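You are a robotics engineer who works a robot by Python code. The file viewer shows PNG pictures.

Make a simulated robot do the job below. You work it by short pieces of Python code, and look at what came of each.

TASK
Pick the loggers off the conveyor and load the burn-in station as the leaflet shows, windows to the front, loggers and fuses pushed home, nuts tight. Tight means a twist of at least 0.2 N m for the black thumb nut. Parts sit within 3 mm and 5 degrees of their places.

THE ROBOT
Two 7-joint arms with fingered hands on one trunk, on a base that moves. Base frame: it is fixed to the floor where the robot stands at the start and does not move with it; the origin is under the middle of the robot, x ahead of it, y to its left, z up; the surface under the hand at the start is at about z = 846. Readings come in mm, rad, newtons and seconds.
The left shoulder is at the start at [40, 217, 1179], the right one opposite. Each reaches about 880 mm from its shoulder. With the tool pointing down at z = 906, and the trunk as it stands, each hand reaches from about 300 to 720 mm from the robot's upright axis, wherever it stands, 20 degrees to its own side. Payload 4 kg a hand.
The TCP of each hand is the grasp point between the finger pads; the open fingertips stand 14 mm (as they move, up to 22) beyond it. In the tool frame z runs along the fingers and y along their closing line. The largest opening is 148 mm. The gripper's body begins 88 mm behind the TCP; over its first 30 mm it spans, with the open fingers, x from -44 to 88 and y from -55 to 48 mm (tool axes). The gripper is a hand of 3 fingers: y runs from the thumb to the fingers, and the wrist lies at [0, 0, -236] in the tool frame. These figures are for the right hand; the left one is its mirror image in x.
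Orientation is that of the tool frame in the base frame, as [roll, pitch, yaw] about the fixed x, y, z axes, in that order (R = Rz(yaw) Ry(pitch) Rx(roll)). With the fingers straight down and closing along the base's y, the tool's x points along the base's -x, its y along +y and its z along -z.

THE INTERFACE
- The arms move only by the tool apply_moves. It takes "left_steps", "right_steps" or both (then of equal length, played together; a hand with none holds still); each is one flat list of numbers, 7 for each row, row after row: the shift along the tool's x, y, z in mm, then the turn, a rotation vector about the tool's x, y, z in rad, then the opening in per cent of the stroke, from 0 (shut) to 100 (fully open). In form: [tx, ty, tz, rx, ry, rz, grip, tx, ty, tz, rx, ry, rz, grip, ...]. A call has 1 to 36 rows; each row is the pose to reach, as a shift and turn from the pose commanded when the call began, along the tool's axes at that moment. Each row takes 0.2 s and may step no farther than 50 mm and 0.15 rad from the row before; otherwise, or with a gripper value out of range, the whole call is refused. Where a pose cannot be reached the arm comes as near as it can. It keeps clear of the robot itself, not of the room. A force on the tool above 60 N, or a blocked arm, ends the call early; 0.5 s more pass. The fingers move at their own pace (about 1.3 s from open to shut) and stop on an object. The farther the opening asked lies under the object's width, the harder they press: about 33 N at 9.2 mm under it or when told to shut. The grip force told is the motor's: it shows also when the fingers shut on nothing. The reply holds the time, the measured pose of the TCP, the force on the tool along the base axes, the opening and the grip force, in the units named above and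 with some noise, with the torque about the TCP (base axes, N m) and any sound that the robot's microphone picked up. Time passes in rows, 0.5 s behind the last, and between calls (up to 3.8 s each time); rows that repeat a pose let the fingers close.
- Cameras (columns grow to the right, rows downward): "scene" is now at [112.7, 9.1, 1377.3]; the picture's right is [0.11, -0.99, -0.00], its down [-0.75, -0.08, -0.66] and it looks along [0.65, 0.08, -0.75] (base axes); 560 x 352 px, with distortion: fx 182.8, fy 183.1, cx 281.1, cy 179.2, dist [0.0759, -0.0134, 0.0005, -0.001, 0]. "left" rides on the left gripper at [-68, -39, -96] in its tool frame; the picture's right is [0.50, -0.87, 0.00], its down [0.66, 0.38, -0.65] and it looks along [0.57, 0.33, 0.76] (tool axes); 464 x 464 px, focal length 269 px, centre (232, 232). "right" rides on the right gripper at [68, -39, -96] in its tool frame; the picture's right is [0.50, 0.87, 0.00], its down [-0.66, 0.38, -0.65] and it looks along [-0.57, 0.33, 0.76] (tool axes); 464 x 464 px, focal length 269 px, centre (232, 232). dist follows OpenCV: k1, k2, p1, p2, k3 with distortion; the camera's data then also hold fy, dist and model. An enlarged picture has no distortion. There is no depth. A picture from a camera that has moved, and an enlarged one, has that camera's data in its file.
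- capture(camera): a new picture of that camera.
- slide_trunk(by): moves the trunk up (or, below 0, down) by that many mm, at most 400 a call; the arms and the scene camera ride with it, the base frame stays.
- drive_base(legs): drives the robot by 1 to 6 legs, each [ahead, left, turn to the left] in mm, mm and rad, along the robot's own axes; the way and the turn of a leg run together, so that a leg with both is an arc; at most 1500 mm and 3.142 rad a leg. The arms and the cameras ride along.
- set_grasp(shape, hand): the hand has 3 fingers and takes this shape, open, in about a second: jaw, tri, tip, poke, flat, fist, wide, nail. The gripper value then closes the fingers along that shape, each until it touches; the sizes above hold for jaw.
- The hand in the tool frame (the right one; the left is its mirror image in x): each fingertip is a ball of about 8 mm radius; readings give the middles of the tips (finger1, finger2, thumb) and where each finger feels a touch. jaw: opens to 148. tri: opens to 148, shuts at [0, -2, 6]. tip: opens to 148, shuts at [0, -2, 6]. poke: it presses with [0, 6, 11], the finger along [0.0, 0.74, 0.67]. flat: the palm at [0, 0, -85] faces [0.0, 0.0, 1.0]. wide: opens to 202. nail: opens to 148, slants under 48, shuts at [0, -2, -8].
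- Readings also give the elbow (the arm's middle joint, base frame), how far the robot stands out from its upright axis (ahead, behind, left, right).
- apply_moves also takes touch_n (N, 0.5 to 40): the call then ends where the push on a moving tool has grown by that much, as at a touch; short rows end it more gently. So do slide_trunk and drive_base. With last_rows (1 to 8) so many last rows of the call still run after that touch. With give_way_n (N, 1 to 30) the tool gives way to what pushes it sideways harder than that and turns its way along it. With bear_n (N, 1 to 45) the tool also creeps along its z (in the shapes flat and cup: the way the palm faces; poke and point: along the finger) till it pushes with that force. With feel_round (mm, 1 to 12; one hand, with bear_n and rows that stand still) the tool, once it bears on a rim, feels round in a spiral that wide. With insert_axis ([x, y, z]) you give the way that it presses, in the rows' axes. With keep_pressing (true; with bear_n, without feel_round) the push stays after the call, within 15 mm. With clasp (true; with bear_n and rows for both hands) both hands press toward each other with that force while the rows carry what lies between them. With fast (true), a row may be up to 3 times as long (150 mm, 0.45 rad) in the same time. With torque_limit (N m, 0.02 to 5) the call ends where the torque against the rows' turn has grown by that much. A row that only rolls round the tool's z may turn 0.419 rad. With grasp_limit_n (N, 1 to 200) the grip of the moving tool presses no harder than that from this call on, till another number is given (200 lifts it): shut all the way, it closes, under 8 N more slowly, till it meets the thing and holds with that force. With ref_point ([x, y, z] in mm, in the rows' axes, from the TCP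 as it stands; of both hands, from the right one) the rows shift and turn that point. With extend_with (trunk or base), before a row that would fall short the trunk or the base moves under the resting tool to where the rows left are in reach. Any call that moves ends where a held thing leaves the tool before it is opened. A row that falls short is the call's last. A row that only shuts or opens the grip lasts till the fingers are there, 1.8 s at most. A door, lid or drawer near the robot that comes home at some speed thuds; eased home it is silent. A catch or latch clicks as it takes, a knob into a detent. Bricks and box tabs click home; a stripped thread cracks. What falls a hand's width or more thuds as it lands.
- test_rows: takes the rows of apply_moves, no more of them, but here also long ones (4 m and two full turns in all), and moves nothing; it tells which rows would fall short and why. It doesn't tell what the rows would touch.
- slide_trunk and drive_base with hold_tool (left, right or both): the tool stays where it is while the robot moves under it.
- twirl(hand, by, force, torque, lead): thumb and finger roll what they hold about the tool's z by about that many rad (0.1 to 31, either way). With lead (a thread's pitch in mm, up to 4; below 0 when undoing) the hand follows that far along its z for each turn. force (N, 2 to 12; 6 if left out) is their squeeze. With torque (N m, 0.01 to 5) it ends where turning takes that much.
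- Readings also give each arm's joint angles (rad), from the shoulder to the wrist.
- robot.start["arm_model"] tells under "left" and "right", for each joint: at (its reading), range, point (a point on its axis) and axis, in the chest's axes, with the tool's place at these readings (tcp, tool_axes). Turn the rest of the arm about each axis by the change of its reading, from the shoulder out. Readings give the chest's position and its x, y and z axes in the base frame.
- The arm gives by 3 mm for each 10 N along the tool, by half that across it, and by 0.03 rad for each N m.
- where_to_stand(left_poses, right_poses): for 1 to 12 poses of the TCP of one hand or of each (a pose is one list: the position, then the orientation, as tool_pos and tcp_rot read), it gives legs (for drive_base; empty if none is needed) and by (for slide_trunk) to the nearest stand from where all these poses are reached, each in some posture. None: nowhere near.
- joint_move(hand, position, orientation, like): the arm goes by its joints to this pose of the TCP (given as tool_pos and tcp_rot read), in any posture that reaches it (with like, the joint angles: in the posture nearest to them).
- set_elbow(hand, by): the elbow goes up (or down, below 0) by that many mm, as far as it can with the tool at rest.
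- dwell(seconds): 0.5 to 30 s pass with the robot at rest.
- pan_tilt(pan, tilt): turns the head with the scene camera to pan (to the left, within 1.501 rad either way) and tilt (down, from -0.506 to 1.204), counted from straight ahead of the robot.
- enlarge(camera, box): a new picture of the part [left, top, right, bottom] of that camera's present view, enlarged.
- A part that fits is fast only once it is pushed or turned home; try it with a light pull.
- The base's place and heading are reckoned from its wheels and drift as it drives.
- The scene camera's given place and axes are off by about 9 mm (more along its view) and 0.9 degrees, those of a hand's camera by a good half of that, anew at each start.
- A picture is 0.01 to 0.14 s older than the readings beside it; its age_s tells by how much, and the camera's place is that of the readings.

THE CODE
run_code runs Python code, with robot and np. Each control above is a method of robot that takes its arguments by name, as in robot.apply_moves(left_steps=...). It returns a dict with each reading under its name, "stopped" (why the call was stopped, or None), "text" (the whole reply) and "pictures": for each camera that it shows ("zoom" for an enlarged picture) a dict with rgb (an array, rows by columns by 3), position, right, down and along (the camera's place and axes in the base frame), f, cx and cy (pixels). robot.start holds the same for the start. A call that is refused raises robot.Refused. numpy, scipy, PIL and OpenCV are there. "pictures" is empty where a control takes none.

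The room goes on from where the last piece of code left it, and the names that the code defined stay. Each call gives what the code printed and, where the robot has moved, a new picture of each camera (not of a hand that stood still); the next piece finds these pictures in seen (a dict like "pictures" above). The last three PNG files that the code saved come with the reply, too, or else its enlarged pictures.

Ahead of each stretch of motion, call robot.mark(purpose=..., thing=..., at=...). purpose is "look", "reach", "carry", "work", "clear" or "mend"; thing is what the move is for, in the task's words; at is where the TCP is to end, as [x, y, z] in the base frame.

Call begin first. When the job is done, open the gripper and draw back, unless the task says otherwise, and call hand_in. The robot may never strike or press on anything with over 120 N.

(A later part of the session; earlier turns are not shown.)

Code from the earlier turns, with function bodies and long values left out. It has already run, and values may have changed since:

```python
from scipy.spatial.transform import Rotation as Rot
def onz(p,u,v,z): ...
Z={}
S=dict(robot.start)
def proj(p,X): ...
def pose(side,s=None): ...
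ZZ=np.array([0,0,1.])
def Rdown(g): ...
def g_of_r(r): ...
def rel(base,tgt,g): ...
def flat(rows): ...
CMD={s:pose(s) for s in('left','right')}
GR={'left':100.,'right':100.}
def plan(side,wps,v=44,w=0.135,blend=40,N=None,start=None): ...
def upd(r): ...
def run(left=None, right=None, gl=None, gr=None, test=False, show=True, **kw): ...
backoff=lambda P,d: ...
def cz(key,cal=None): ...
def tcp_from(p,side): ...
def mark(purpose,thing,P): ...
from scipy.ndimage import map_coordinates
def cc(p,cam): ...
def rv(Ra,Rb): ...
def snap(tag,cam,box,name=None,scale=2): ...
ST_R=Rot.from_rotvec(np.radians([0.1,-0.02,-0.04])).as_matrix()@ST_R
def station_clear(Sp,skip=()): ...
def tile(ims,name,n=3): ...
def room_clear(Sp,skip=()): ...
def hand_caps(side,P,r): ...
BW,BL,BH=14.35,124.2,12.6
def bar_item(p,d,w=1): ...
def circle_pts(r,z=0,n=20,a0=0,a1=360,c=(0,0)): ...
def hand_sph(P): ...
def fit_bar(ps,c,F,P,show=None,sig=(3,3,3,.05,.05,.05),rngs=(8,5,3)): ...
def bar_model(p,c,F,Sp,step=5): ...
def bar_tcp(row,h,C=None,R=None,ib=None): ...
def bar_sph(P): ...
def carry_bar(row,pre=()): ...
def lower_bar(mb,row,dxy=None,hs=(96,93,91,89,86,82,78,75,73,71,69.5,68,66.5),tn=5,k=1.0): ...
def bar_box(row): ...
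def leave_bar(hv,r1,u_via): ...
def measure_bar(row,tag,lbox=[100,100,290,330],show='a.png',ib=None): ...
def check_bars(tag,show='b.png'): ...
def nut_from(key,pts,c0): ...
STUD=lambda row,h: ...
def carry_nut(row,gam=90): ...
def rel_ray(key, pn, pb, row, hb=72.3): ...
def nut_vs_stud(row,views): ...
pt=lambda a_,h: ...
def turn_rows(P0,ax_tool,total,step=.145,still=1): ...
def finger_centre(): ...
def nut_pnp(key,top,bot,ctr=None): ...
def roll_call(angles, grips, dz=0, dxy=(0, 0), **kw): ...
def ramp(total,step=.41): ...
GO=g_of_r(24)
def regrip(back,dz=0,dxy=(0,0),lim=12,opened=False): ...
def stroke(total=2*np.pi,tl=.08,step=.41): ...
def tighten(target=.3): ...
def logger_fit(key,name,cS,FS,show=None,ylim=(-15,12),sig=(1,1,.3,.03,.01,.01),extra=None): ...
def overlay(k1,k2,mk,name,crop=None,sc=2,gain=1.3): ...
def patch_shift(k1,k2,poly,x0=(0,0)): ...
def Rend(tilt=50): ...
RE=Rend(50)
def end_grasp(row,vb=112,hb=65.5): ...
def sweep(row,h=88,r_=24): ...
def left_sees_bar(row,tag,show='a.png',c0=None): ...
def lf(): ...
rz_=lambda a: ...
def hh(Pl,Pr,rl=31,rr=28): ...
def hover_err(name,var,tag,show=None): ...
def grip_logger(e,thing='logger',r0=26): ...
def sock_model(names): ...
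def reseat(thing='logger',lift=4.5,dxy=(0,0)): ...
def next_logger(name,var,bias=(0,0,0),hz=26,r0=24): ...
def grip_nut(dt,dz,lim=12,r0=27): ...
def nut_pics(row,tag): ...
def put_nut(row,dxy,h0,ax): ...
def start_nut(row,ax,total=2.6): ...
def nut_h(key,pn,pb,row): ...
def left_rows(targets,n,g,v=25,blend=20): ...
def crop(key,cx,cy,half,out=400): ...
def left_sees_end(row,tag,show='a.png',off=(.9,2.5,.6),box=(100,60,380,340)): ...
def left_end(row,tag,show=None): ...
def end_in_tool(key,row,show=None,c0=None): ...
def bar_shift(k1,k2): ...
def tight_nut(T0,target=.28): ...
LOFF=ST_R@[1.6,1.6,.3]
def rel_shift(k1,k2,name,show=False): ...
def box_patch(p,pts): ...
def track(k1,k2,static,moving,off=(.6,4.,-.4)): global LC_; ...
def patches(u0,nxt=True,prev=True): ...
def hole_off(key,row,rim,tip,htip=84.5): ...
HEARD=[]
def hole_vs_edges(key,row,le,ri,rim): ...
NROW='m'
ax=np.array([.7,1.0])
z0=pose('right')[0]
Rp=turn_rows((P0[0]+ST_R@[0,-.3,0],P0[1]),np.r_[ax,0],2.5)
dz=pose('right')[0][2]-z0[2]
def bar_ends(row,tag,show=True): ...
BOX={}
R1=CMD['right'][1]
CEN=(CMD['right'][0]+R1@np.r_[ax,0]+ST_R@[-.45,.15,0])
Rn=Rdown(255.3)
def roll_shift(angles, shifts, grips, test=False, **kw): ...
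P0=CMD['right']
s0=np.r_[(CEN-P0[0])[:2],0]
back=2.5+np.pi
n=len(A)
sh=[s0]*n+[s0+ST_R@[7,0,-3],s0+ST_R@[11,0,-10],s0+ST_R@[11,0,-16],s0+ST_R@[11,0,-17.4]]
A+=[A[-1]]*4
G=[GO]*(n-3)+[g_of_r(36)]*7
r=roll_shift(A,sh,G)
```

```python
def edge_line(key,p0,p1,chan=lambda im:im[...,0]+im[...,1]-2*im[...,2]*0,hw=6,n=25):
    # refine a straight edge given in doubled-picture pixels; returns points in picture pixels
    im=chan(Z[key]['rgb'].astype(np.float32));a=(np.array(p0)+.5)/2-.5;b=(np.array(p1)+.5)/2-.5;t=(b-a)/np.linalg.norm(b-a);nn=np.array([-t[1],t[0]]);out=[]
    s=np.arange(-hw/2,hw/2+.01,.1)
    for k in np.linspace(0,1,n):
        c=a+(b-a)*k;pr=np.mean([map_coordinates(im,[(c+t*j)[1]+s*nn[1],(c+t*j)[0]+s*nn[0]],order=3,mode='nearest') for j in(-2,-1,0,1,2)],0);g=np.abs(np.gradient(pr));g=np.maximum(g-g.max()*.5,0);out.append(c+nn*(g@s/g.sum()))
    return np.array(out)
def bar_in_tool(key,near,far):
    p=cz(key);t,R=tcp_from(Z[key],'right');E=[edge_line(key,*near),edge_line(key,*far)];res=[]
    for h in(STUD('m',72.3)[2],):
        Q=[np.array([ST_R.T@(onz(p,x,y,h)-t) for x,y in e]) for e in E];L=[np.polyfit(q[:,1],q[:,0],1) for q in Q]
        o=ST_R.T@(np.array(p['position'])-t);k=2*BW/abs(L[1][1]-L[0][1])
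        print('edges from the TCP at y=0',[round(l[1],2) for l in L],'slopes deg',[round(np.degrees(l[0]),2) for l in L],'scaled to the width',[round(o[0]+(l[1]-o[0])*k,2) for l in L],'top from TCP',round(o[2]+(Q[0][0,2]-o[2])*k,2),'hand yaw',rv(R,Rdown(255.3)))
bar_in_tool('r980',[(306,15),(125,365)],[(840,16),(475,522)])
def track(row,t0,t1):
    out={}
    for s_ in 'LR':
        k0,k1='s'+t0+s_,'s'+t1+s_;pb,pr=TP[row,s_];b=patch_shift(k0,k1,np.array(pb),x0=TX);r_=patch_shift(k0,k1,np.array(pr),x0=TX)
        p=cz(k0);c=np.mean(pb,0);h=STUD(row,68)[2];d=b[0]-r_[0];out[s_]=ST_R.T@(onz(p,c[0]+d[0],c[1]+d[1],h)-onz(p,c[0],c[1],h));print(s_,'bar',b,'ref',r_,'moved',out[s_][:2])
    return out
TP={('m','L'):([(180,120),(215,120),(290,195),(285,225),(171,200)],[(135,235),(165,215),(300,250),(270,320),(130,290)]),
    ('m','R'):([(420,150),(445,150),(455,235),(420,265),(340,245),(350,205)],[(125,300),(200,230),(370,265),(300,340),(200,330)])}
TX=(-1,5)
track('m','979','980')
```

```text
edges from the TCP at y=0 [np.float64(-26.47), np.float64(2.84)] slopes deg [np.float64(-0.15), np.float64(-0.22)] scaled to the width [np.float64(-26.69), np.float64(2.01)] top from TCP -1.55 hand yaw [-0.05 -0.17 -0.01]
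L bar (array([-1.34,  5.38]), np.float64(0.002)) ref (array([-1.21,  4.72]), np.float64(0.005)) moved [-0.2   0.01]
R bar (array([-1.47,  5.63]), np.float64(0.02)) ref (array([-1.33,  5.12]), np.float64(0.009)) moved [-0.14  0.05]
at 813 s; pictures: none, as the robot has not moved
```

```python
mark('mend','yellow bar',CMD['right'])
r=roll_shift([0.],[np.zeros(3)],[g_of_r(34.0)])
bar_ends('m','981',False);snap('r981','right',[152,132,312,292]);print(HEARD)
TX=(0,0);track('m','980','981');bar_in_tool('r981',[(306,15),(125,365)],[(840,16),(475,522)])
```

```text
t 813.9 None | pos [12.7   0.14 75.19] gam 255.3 F [-0.2, 0.6, -0.3] T [-0.03, 0.0, -0.06] gf 0.0 tips [[29.2, 17.6, 5.4], [-29.3, 15.7, 5.1], [0.0, -33.9, 5.6]] touch [[10.7, 7.1, 5.3], [-9.8, 6.7, 5.2], [1.6, -12.0, 6.5]] room [5.76, -0.873] 
[]
L bar (array([ 1.55, -7.42]), np.float64(0.002)) ref (array([ 0.03, -0.07]), np.float64(0.005)) moved [ 2.22 -0.09]
R bar (array([-1.16, -5.32]), np.float64(0.008)) ref (array([-0.01, -0.08]), np.float64(0.003)) moved [ 1.3  -0.01]
edges from the TCP at y=0 [np.float64(-26.69), np.float64(3.05)] slopes deg [np.float64(0.57), np.float64(-0.7)] scaled to the width [np.float64(-27.05), np.float64(1.65)] top from TCP 0.23 hand yaw [-0.04 -0.18 -0.04]
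at 814 s; pictures: scene, 1315_zoom.png, 1316_zoom.png, 1317_zoom.png
```

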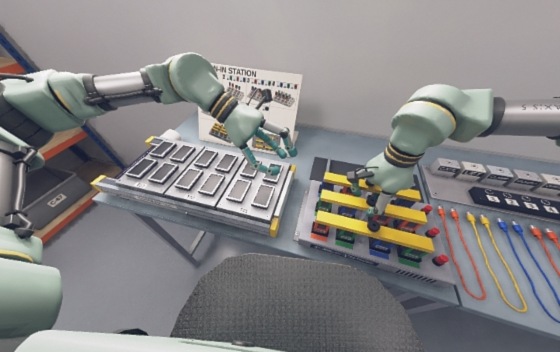

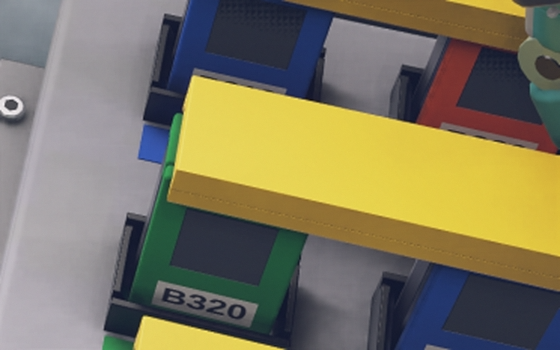

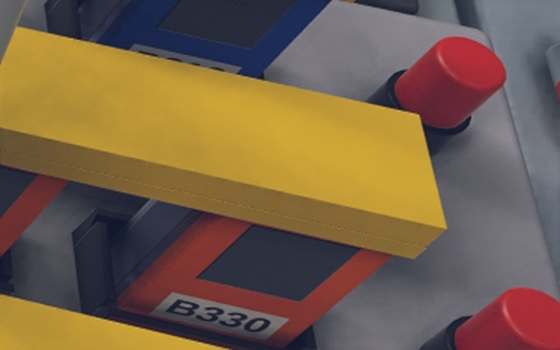

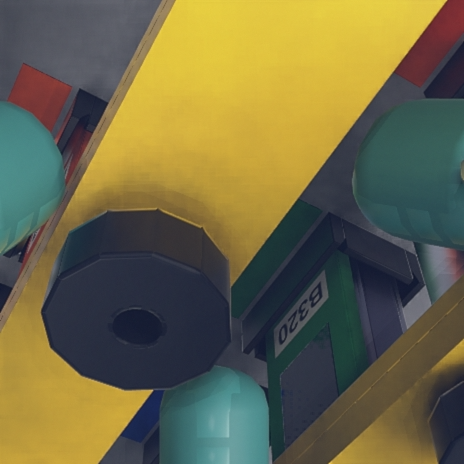

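```python
snap('r981','right',[152,132,312,292]);bar_in_tool('r981',[(345,15),(165,365)],[(880,16),(512,522)])
sh=[ST_R@[-d,0,0] for d in(2.5,5,6,6.5,6.9,7.2)]
mark('mend','yellow bar',(CMD['right'][0]+sh[-1],Rn))
r=roll_shift([0.]*len(sh),sh,[GR['right']]*len(sh))
bar_ends('m','982',False);snap('r982','right',[152,132,312,292],'b.png',2);print(HEARD)
TX=(0,-6);track('m','980','982');TX=(0,0);track('m','981','982')
```

```text
edges from the TCP at y=0 [np.float64(-24.54), np.float64(4.96)] slopes deg [np.float64(0.02), np.float64(-0.3)] scaled to the width [np.float64(-24.87), np.float64(3.83)] top from TCP -0.54 hand yaw [-0.04 -0.18 -0.04]
t 815.2 None | pos [ 6.5  -0.25 74.29] gam 255.3 F [-0.1, 0.6, -0.3] T [-0.03, 0.0, 0.01] gf 0.1 tips [[29.2, 17.6, 5.4], [-29.1, 15.8, 6.1], [0.0, -33.9, 5.6]] touch [[10.7, 7.1, 5.3], [-9.8, 6.7, 5.2], [1.6, -12.0, 6.5]] room [5.76, -0.873] 
[]
L bar (array([ 1.1 , -5.38]), np.float64(0.004)) ref (array([-0.12,  0.05]), np.float64(0.004)) moved [ 1.64 -0.09]
R bar (array([0.59, 2.43]), np.float64(0.012)) ref (array([-0.06,  0.05]), np.float64(0.003)) moved [-0.58 -0.02]
L bar (array([-0.47,  2.02]), np.float64(0.003)) ref (array([-0.15,  0.12]), np.float64(0.002)) moved [-0.57  0.01]
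R bar (array([1.75, 7.76]), np.float64(0.015)) ref (array([-0.05,  0.14]), np.float64(0.005)) moved [-1.87 -0.01]
at 815 s; pictures: scene, right, b.png
```

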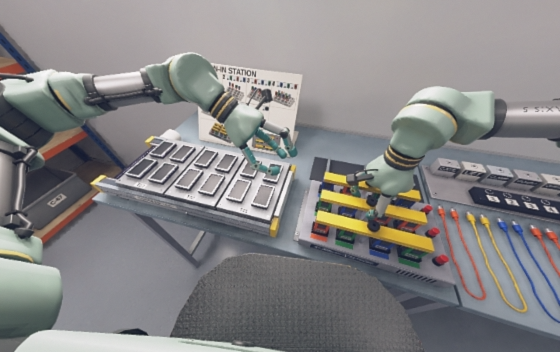

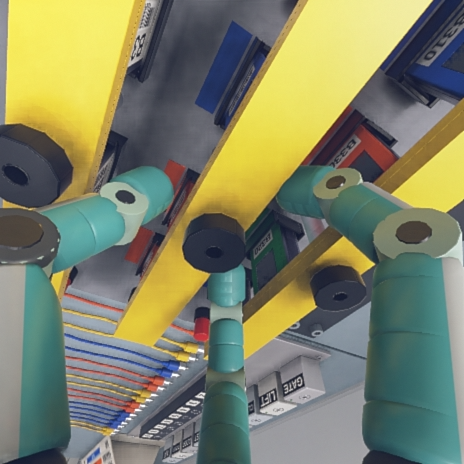

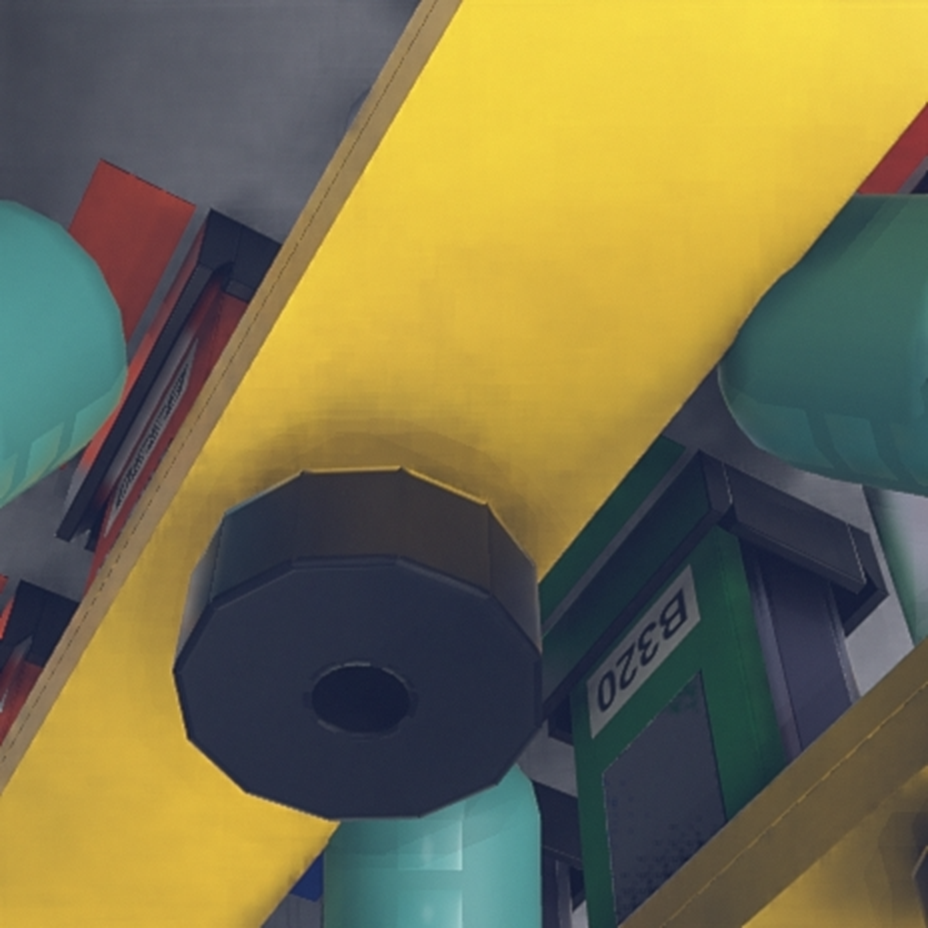

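```python
for key,hole in(('r980',(275,648)),('r982',(362,699))):
    t,R=tcp_from(Z[key],'right');X=onz(cz(key),(hole[0]+.5)/2,(hole[1]+.5)/2,STUD('m',91.0)[2]);print(key,'nut from TCP',ST_R.T@(X-t),'tool',R.T@(X-t),'TCP',ST_R.T@(t-STUD('m',0)))
c,e,az=nut_from('r982',[(294,558),(398,556),(492,596),(543,668),(529,745),(468,802),(355,818),(249,797),(187,742),(174,673),(208,600)],X);print(ST_R.T@(c-t),R.T@(c-t),e)
for key,hole in(('r977',(492,684)),('r978',(479,684))):
    t,R=tcp_from(Z[key],'right');X=onz(cz(key),(hole[0]+.5)/2,(hole[1]+.5)/2,STUD('m',91.2)[2]);print(key,'tool',R.T@(X-t),'TCP',ST_R.T@(t-STUD('m',0)))
print(ST_R.T@(CMD['right'][0]-STUD('m',0)))
```

```text
r980 nut from TCP [-10.83  -0.97  15.19] tool [ -0.99 -10.78 -15.22] TCP [11.6   1.75 75.81]
r982 nut from TCP [-3.68 -1.6  16.1 ] tool [ -1.6   -3.63 -16.11] TCP [ 5.01  1.42 74.9 ]
[-5.02  0.59 18.49] [  0.58  -4.97 -18.51] 0.4
r977 tool [-0.26  2.68  1.68] TCP [ 2.67  1.26 92.88]
r978 tool [0.07 1.84 0.84] TCP [-0.08 -0.14 92.04]
[ 6.75  0.17 75.  ]
at 815 s; pictures: none, as the robot has not moved
```

```python
d=lambda x,y,z:ST_R@[x,y,z]
sh=[d(2,0,0),d(2.5,0,7),d(2,.2,14),d(-1.5,.4,17),d(-4.95,.63,17),d(-4.95,.63,17),d(-4.95,.63,17),d(-4.95,.63,17)]
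A=[0,0,0,-.05,-.19,-.5,-.64,-.64];G=[GR['right']]*5+[GO,GO,0]
mark('work','black thumb nut',(CMD['right'][0]+sh[-1],Rn))
r=roll_shift(A,sh,G,grasp_limit_n=12)
snap('r983','right',[182,162,272,252],'b.png',2);bar_ends('m','983',False);TX=(0,0);track('m','982','983');print(HEARD)
```

```text
t 818.0 None | pos [ 1.54  2.5  90.69] gam -68.1 F [-0.1, 2.2, 0.1] T [0.0, -0.01, -0.01] gf 12.0 tips [[13.6, 7.8, 5.7], [-17.1, 9.9, 5.9], [0.0, -20.2, 5.9]] touch [[9.2, 5.2, 5.3], [-10.2, 7.6, 5.8], [-1.3, -13.6, 5.0]] room [6.283, -0.175] 
L bar (array([1.88, 0.9 ]), np.float64(0.002)) ref (array([2.03, 0.16]), np.float64(0.004)) moved [-0.22  0.01]
R bar (array([1.93, 0.7 ]), np.float64(0.005)) ref (array([1.9 , 0.47]), np.float64(0.008)) moved [-0.06  0.  ]
[]
at 818 s; pictures: scene, right, b.png
```

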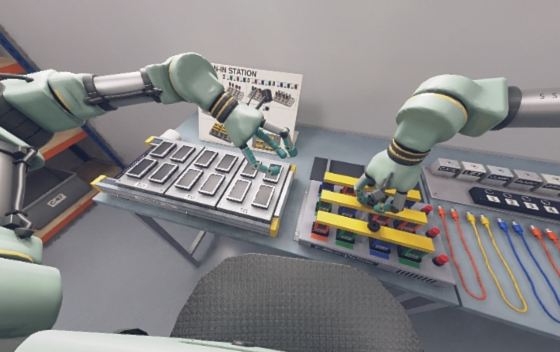

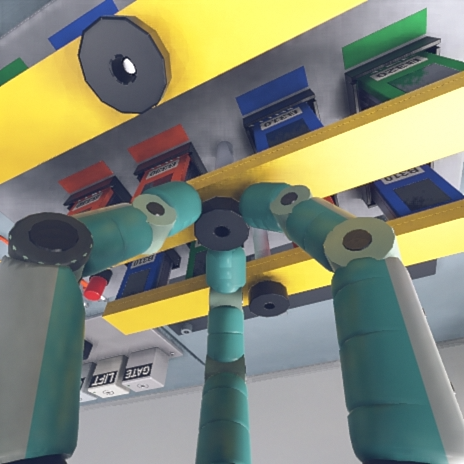

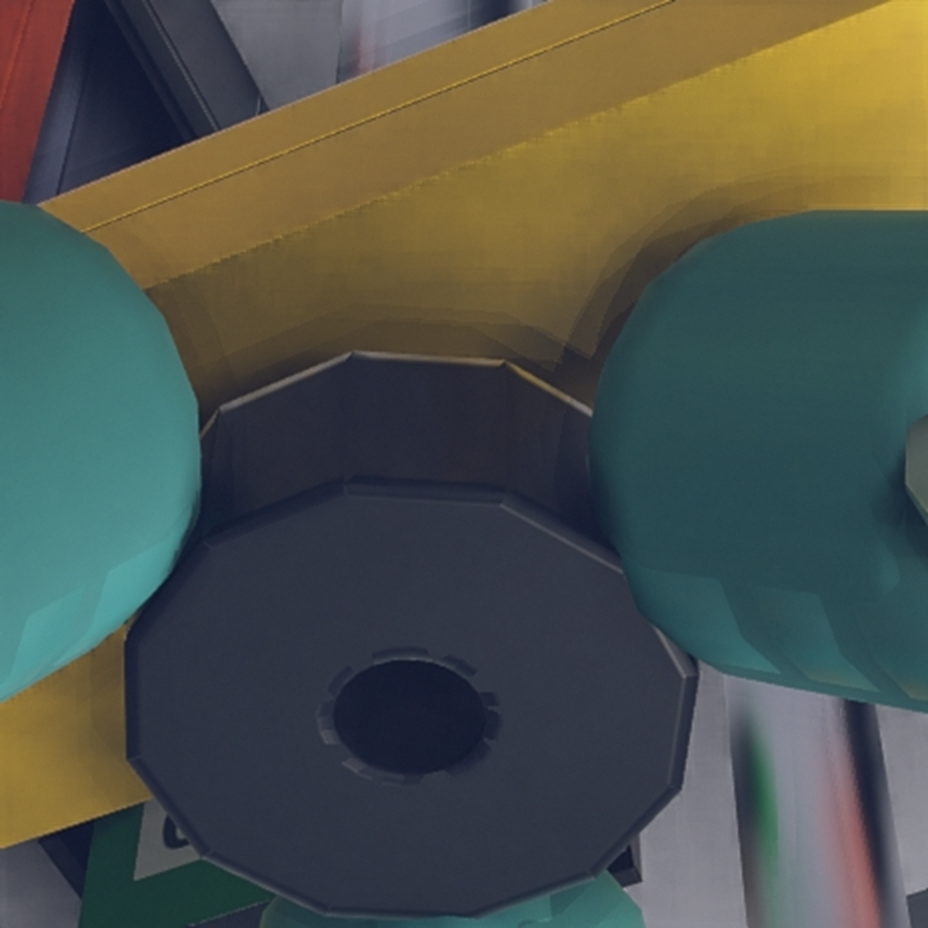

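```python
A=[0.]+ramp(2*np.pi);r=roll_call(A,[0]*len(A),0,(ST_R@[.3,-1.3,0])[:2],torque_limit=.1)
snap('r984','right',[182,162,272,252],'b.png',2);print(HEARD,finger_centre())
```

```text
t 822.2 None | pos [ 0.17  1.42 89.69] gam -68.2 F [-1.0, 4.9, 0.2] T [0.03, 0.0, 0.01] gf 12.2 tips [[13.6, 7.6, 5.1], [-15.9, 9.6, 3.9], [-0.4, -17.8, 3.5]] room [0.175, -6.283] 
[] [-1.73 -0.49]
at 822 s; pictures: scene, b.png
```

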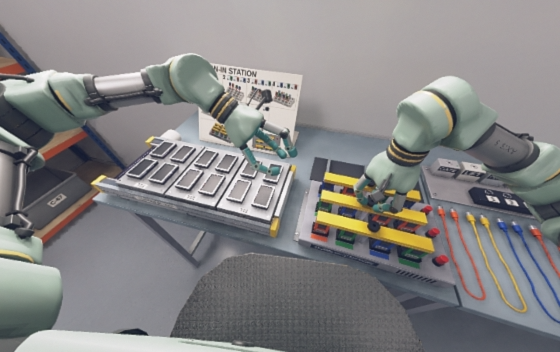

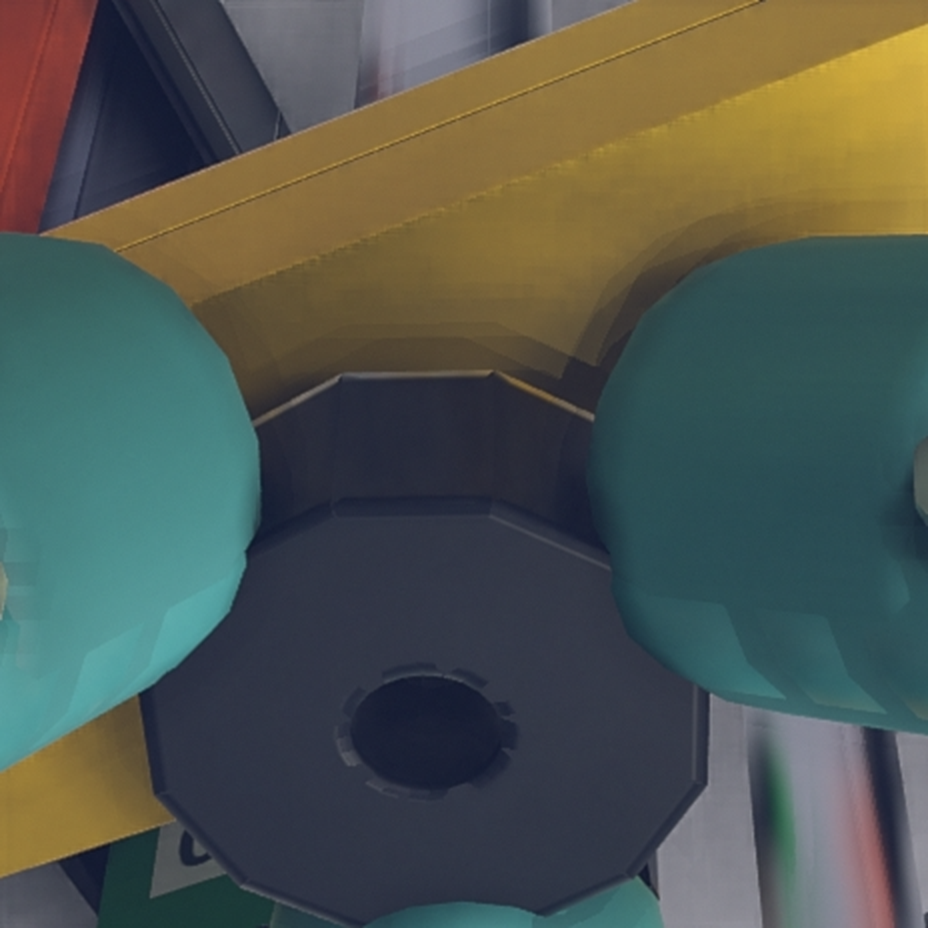

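```python
c,F=nut_pnp('r983',[(346,481),(503,492),(698,675),(683,792),(596,876),(202,859),(126,758),(126,640)],[(354,351),(505,361),(219,409)],ctr=(-2,0))
c,F=nut_pnp('r984',[(334,503),(493,500),(708,785),(633,877),(243,888),(152,795)],[(341,374),(494,372)],ctr=(-2,0))
snap('s984','scene',[351,184,391,224],'a.png',2)
print(Z['s978']['cx'],Z['s984']['cx'],Z['s978']['cy'],Z['s984']['cy'],Z['s978']['position'],Z['s984']['position'])
uv=proj(cc(robot.capture(camera='left')['pictures']['left'],'l'),STUD('m',88))[0];x0,y0=int(np.clip(uv[0]-35,0,394)),int(np.clip(uv[1]-35,0,394));snap('l984','left',[x0,y0,x0+70,y0+70],'c.png',2)
```

```text
pnp 1.4 in tool [-1.51 -0.77 -1.35] axis leans [-0.45  0.27] yaw 17.501736900717713
pnp 1.5 in tool [-1.75  0.26 -1.54] axis leans [-0.47  0.8 ] yaw 23.242260756859885
-511.7 -502.8 -15.2 -41.3 [  84.3   25.3 1365.9] [  85.9   25.8 1368.1]
at 822 s; pictures: a.png, c.png
```

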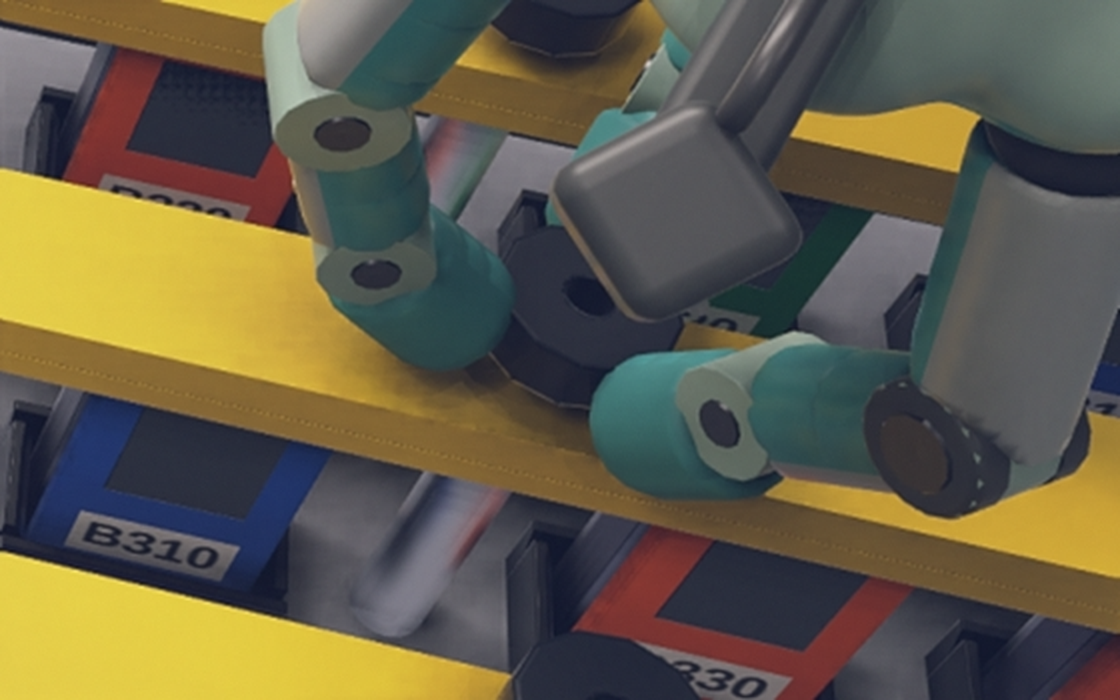

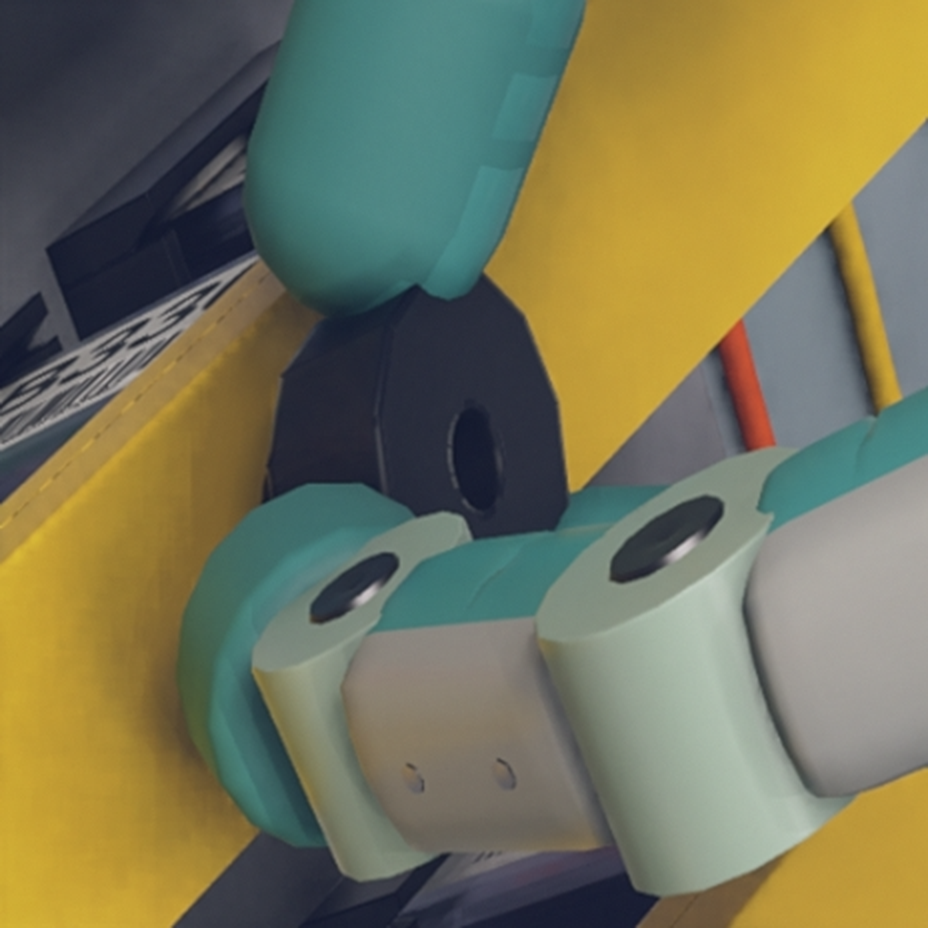

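```python
r=regrip(2*np.pi,dz=0,dxy=(ST_R@[.5,-.2,0])[:2]);r=stroke(2*np.pi,tl=.1)
snap('r985','right',[182,162,272,252],'a.png',2);print(HEARD,finger_centre())
if not r['stopped']:
    r=regrip(2*np.pi);r=stroke(2*np.pi,tl=.1)
    snap('r986','right',[182,162,272,252],'b.png',2);print(HEARD,finger_centre())
    uv=proj(cc(robot.capture(camera='left')['pictures']['left'],'l'),STUD('m',88))[0];x0,y0=int(np.clip(uv[0]-35,0,394)),int(np.clip(uv[1]-35,0,394));snap('l986','left',[x0,y0,x0+70,y0+70],'c.png',2)
    bar_ends('m','986',False);track('m','982','986')
```

```text
t 827.9 None | pos [ 1.73 -0.96 89.79] gam -68.3 F [0.1, -0.1, 0.0] T [-0.01, 0.01, -0.02] gf 7.6 tips [[16.5, 8.9, 4.5], [-15.5, 8.7, 5.6], [-0.1, -19.2, 4.8]] room [6.283, -0.175] 
t 831.9 None | pos [ 0.32  1.25 90.79] gam -67.9 F [-0.8, 1.9, 0.9] T [-0.02, -0.02, 0.05] gf 8.5 tips [[14.7, 8.4, 5.5], [-15.8, 8.0, 5.7], [-0.2, -17.7, 4.9]] room [0.175, -6.283] 
[] [-0.45 -0.25]
t 837.6 None | pos [ 2.5  -0.76 89.89] gam -68.0 F [-0.5, -0.5, -0.4] T [0.0, 0.0, 0.0] gf 8.1 tips [[16.9, 9.6, 5.2], [-15.0, 9.2, 5.1], [0.2, -18.5, 6.0]] room [6.283, -0.175] 
t 841.5 None | pos [ 2.26 -1.03 89.39] gam -67.9 F [-0.9, -1.2, 0.1] T [0.02, 0.03, 0.03] gf 12.1 tips [[17.3, 8.6, 6.4], [-14.1, 8.4, 5.1], [0.5, -17.1, 5.9]] room [0.175, -6.283] 
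[] [1.68 0.51]
L bar (array([-1.52,  2.76]), np.float64(0.002)) ref (array([-1.07,  1.7 ]), np.float64(0.005)) moved [-0.33  0.06]
R bar (array([-2.79,  1.98]), np.float64(0.008)) ref (array([-2.16,  1.52]), np.float64(0.009)) moved [-0.16  0.15]
at 842 s; pictures: scene, right, a.png, b.png, c.png
```

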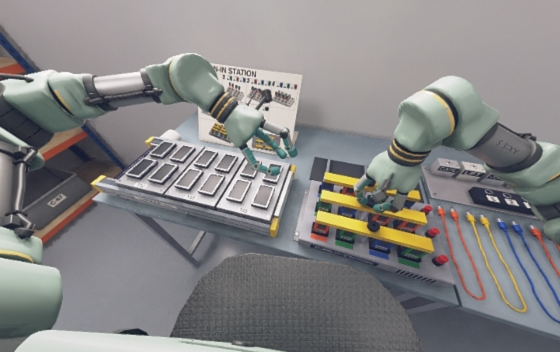

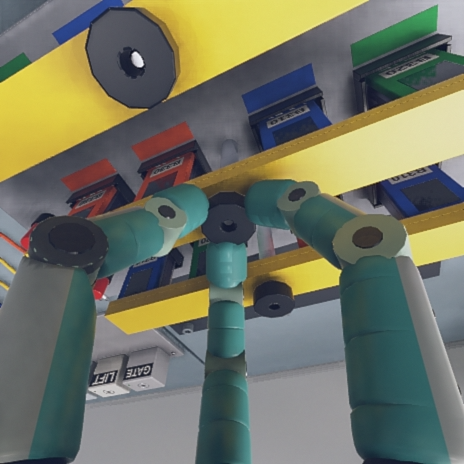

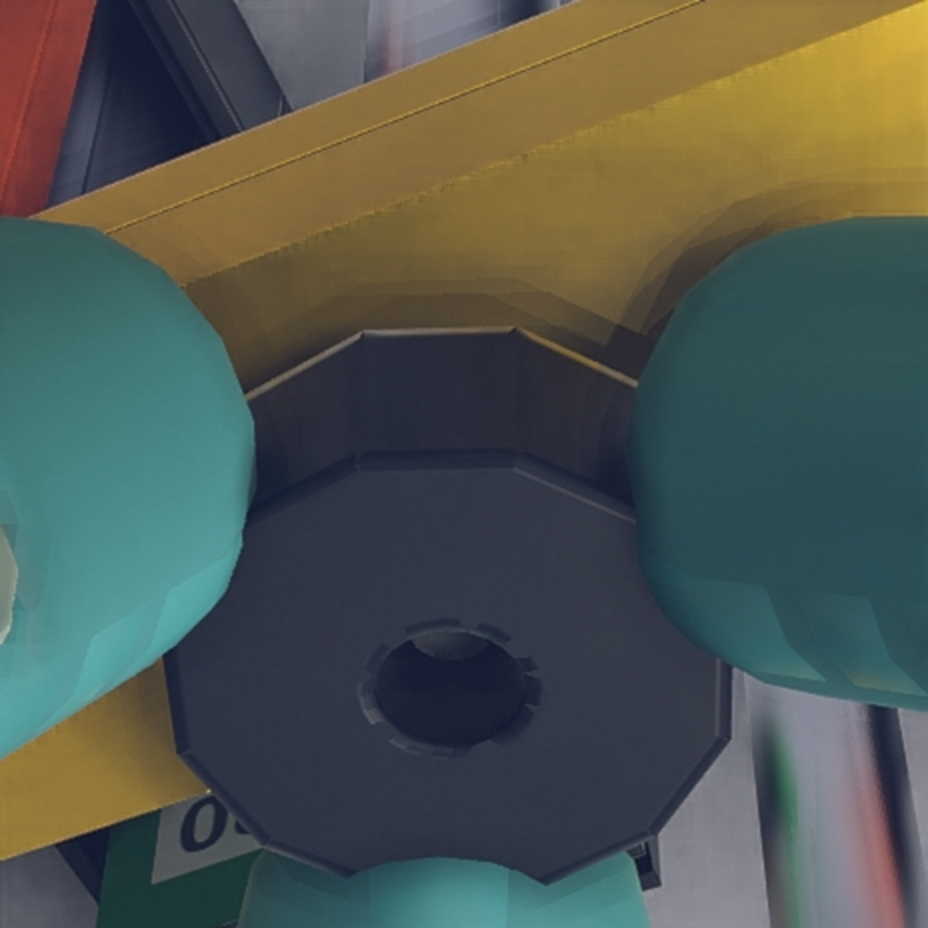

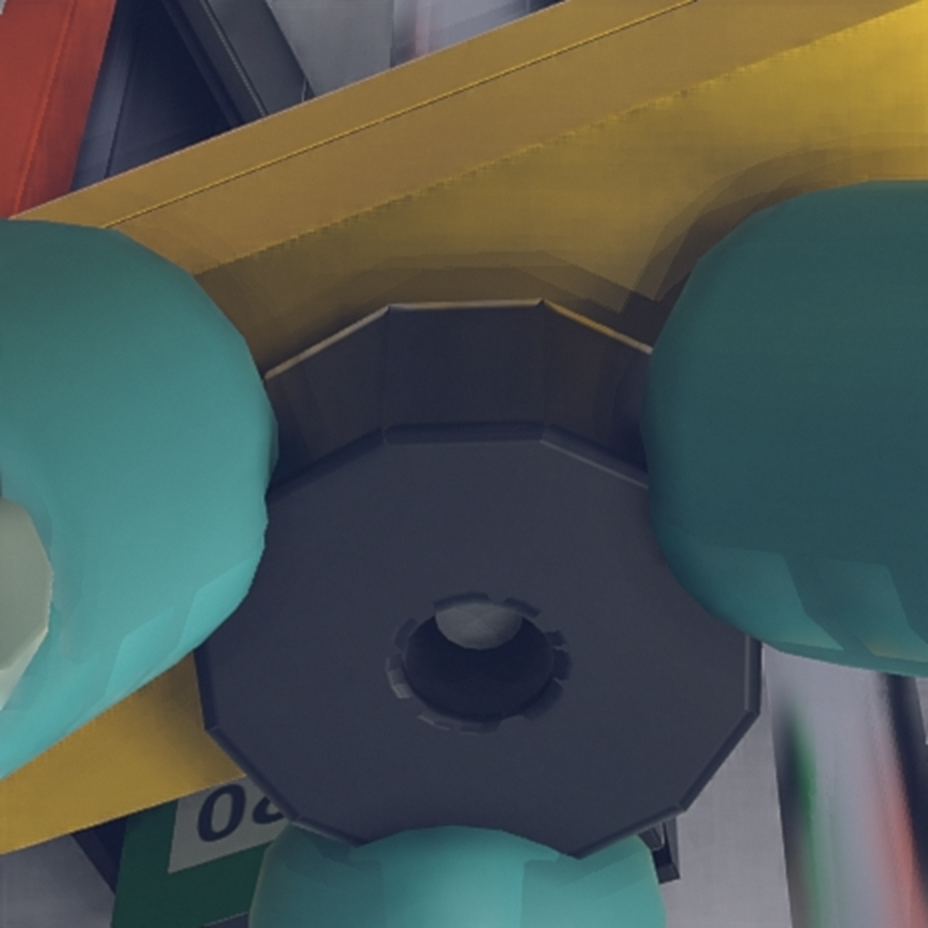

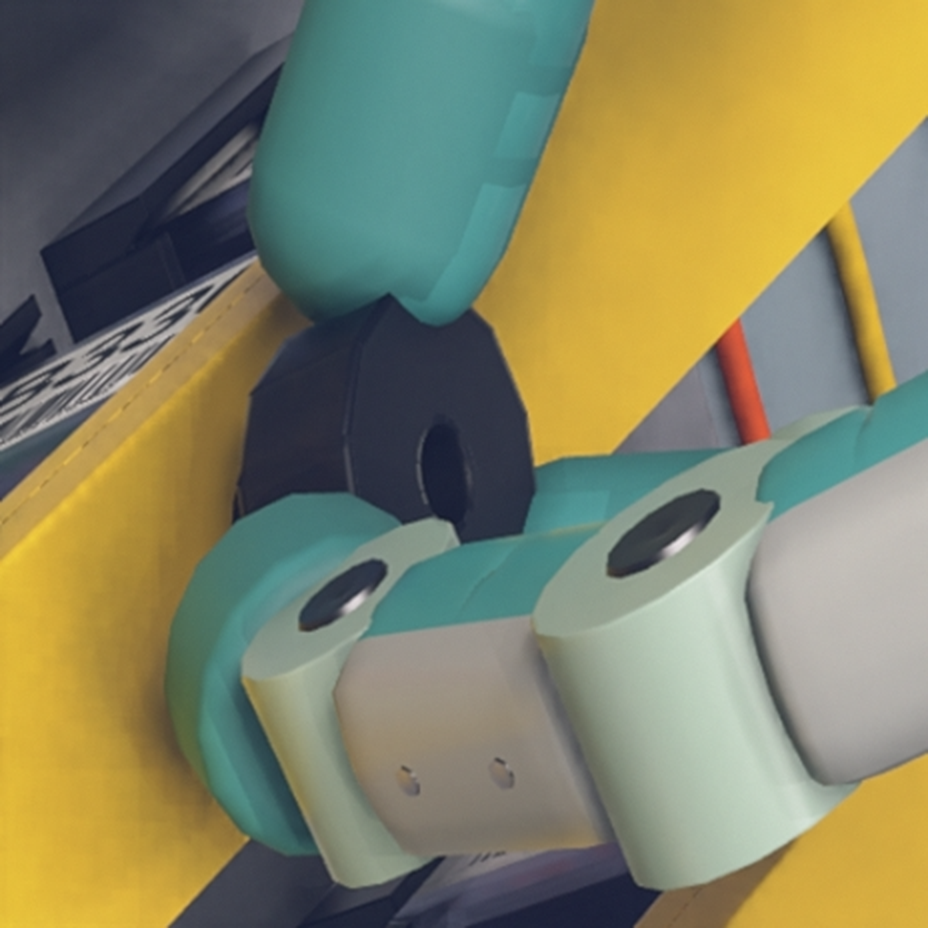

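```python
HV=backoff(end_grasp('m'),32);HV=(HV[0]+ST_R@[1.6,1.6,.3],HV[1]);HOLD=(HV[0]+ST_R@[0,-24,-21.7],HV[1])
for g in range(-68,293,30):
    Pr=(CMD['right'][0],Rdown(g));print(g,hh(CMD['left'],Pr,31,24),hh(HV,Pr,31,24),hh(HOLD,Pr,26,24))
print(ST_R.T@RE, ST_R.T@(CMD['left'][0]-STUD('m',0)),ST_R.T@(HV[0]-STUD('m',0)),LOFF)
print([k for k in Z if k[0]=='l' and k[1:4].isdigit() and int(k[1:4])>900])
```

```text
-68 151.0 40.0 30.0
-38 158.0 57.0 47.0
-8 158.0 72.0 58.0
22 156.0 48.0 38.0
52 151.0 40.0 30.0
82 158.0 57.0 47.0
112 158.0 72.0 58.0
142 156.0 48.0 38.0
172 151.0 40.0 30.0
202 108.0 42.0 37.0
232 94.0 26.0 25.0
262 123.0 48.0 38.0
292 151.0 40.0 30.0
[[-1.   -0.    0.  ]
 [ 0.    0.64 -0.77]
 [ 0.   -0.77 -0.64]] [  0.   238.19 175.38] [  1.6  134.39  99.83] [1.95 1.14 0.3 ]
['l901', 'l903', 'l904', 'l905', 'l906', 'l907', 'l914', 'l915w', 'l920w', 'l920', 'l921', 'l922w', 'l922', 'l923', 'l924', 'l925', 'l927', 'l928', 'l929', 'l930', 'l930w', 'l931', 'l932', 'l933', 'l934', 'l934z', 'l935', 'l935z', 'l936', 'l937', 'l938', 'l939', 'l940', 'l941', 'l942', 'l946', 'l946z', 'l947', 'l947z', 'l948', 'l948z', 'l949', 'l949z', 'l950', 'l951', 'l952', 'l954f', 'l956', 'l959', 'l960', 'l967w', 'l967', 'l968w', 'l968', 'l968e', 'l969e', 'l973h', 'l975', 'l976', 'l977', 'l978', 'l984', 'l986']
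at 842 s; pictures: none, as the robot has not moved
```

```python
def regrip_with_left(HV,back=2*np.pi,dz=0,dxy=(0,0),gl=None):
    A=[0.]+ramp(-back);A+=[A[-1]];n=len(A);PL=CMD['left']
    Lp=plan('left',HV if isinstance(HV,list) else [HV],v=16);Lp=[PL]*(n-1-len(Lp))+Lp+[Lp[-1]];assert len(Lp)==n
    gl=GR['left'] if gl is None else gl
    r=roll_call(A,[GO]*(n-1)+[0],dz,dxy,grasp_limit_n=12,left_steps=flat([rel(PL,p,gl) for p in Lp]))
    if not r['stopped']: CMD['left']=Lp[-1];GR['left']=gl
    return r
robot.mark(purpose='work',thing='black thumb nut',at=[float(x) for x in CMD['right'][0]])
r=regrip_with_left(HV,dz=.6,dxy=(ST_R@[-.2,.3,0])[:2])
if not r['stopped']: r=stroke(3.7,tl=.08)
snap('r987','right',[152,132,312,292],'a.png',2);snap('l987','left',[82,82,382,382],'b.png',2);print(HEARD,finger_centre())
e=end_in_tool('l987','m')
```

```text
t 848.3 None | pos [ 2.16 -0.64 89.59] gam -68.3 F [-1.9, 0.2, 0.2] T [0.04, 0.05, 0.02] gf 8.4 tips [[17.3, 8.6, 6.4], [-14.7, 8.9, 5.5], [0.0, -19.0, 5.9]] room [6.283, -0.175] 
t 851.1 None | pos [ 2.2   0.4  90.29] gam 79.7 F [2.1, 2.1, 0.2] T [0.02, -0.04, 0.04] gf 11.9 tips [[15.9, 7.7, 5.2], [-14.7, 8.9, 5.5], [0.5, -17.3, 5.9]] room [2.793, -3.84] 
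[] [0.28 0.08]
l987 bar point from the TCP [9.52 7.97 6.96] [-0.06  0.08 -0.26] (0.11, 50, 148)
at 851 s; pictures: scene, right, left, a.png, b.png
```

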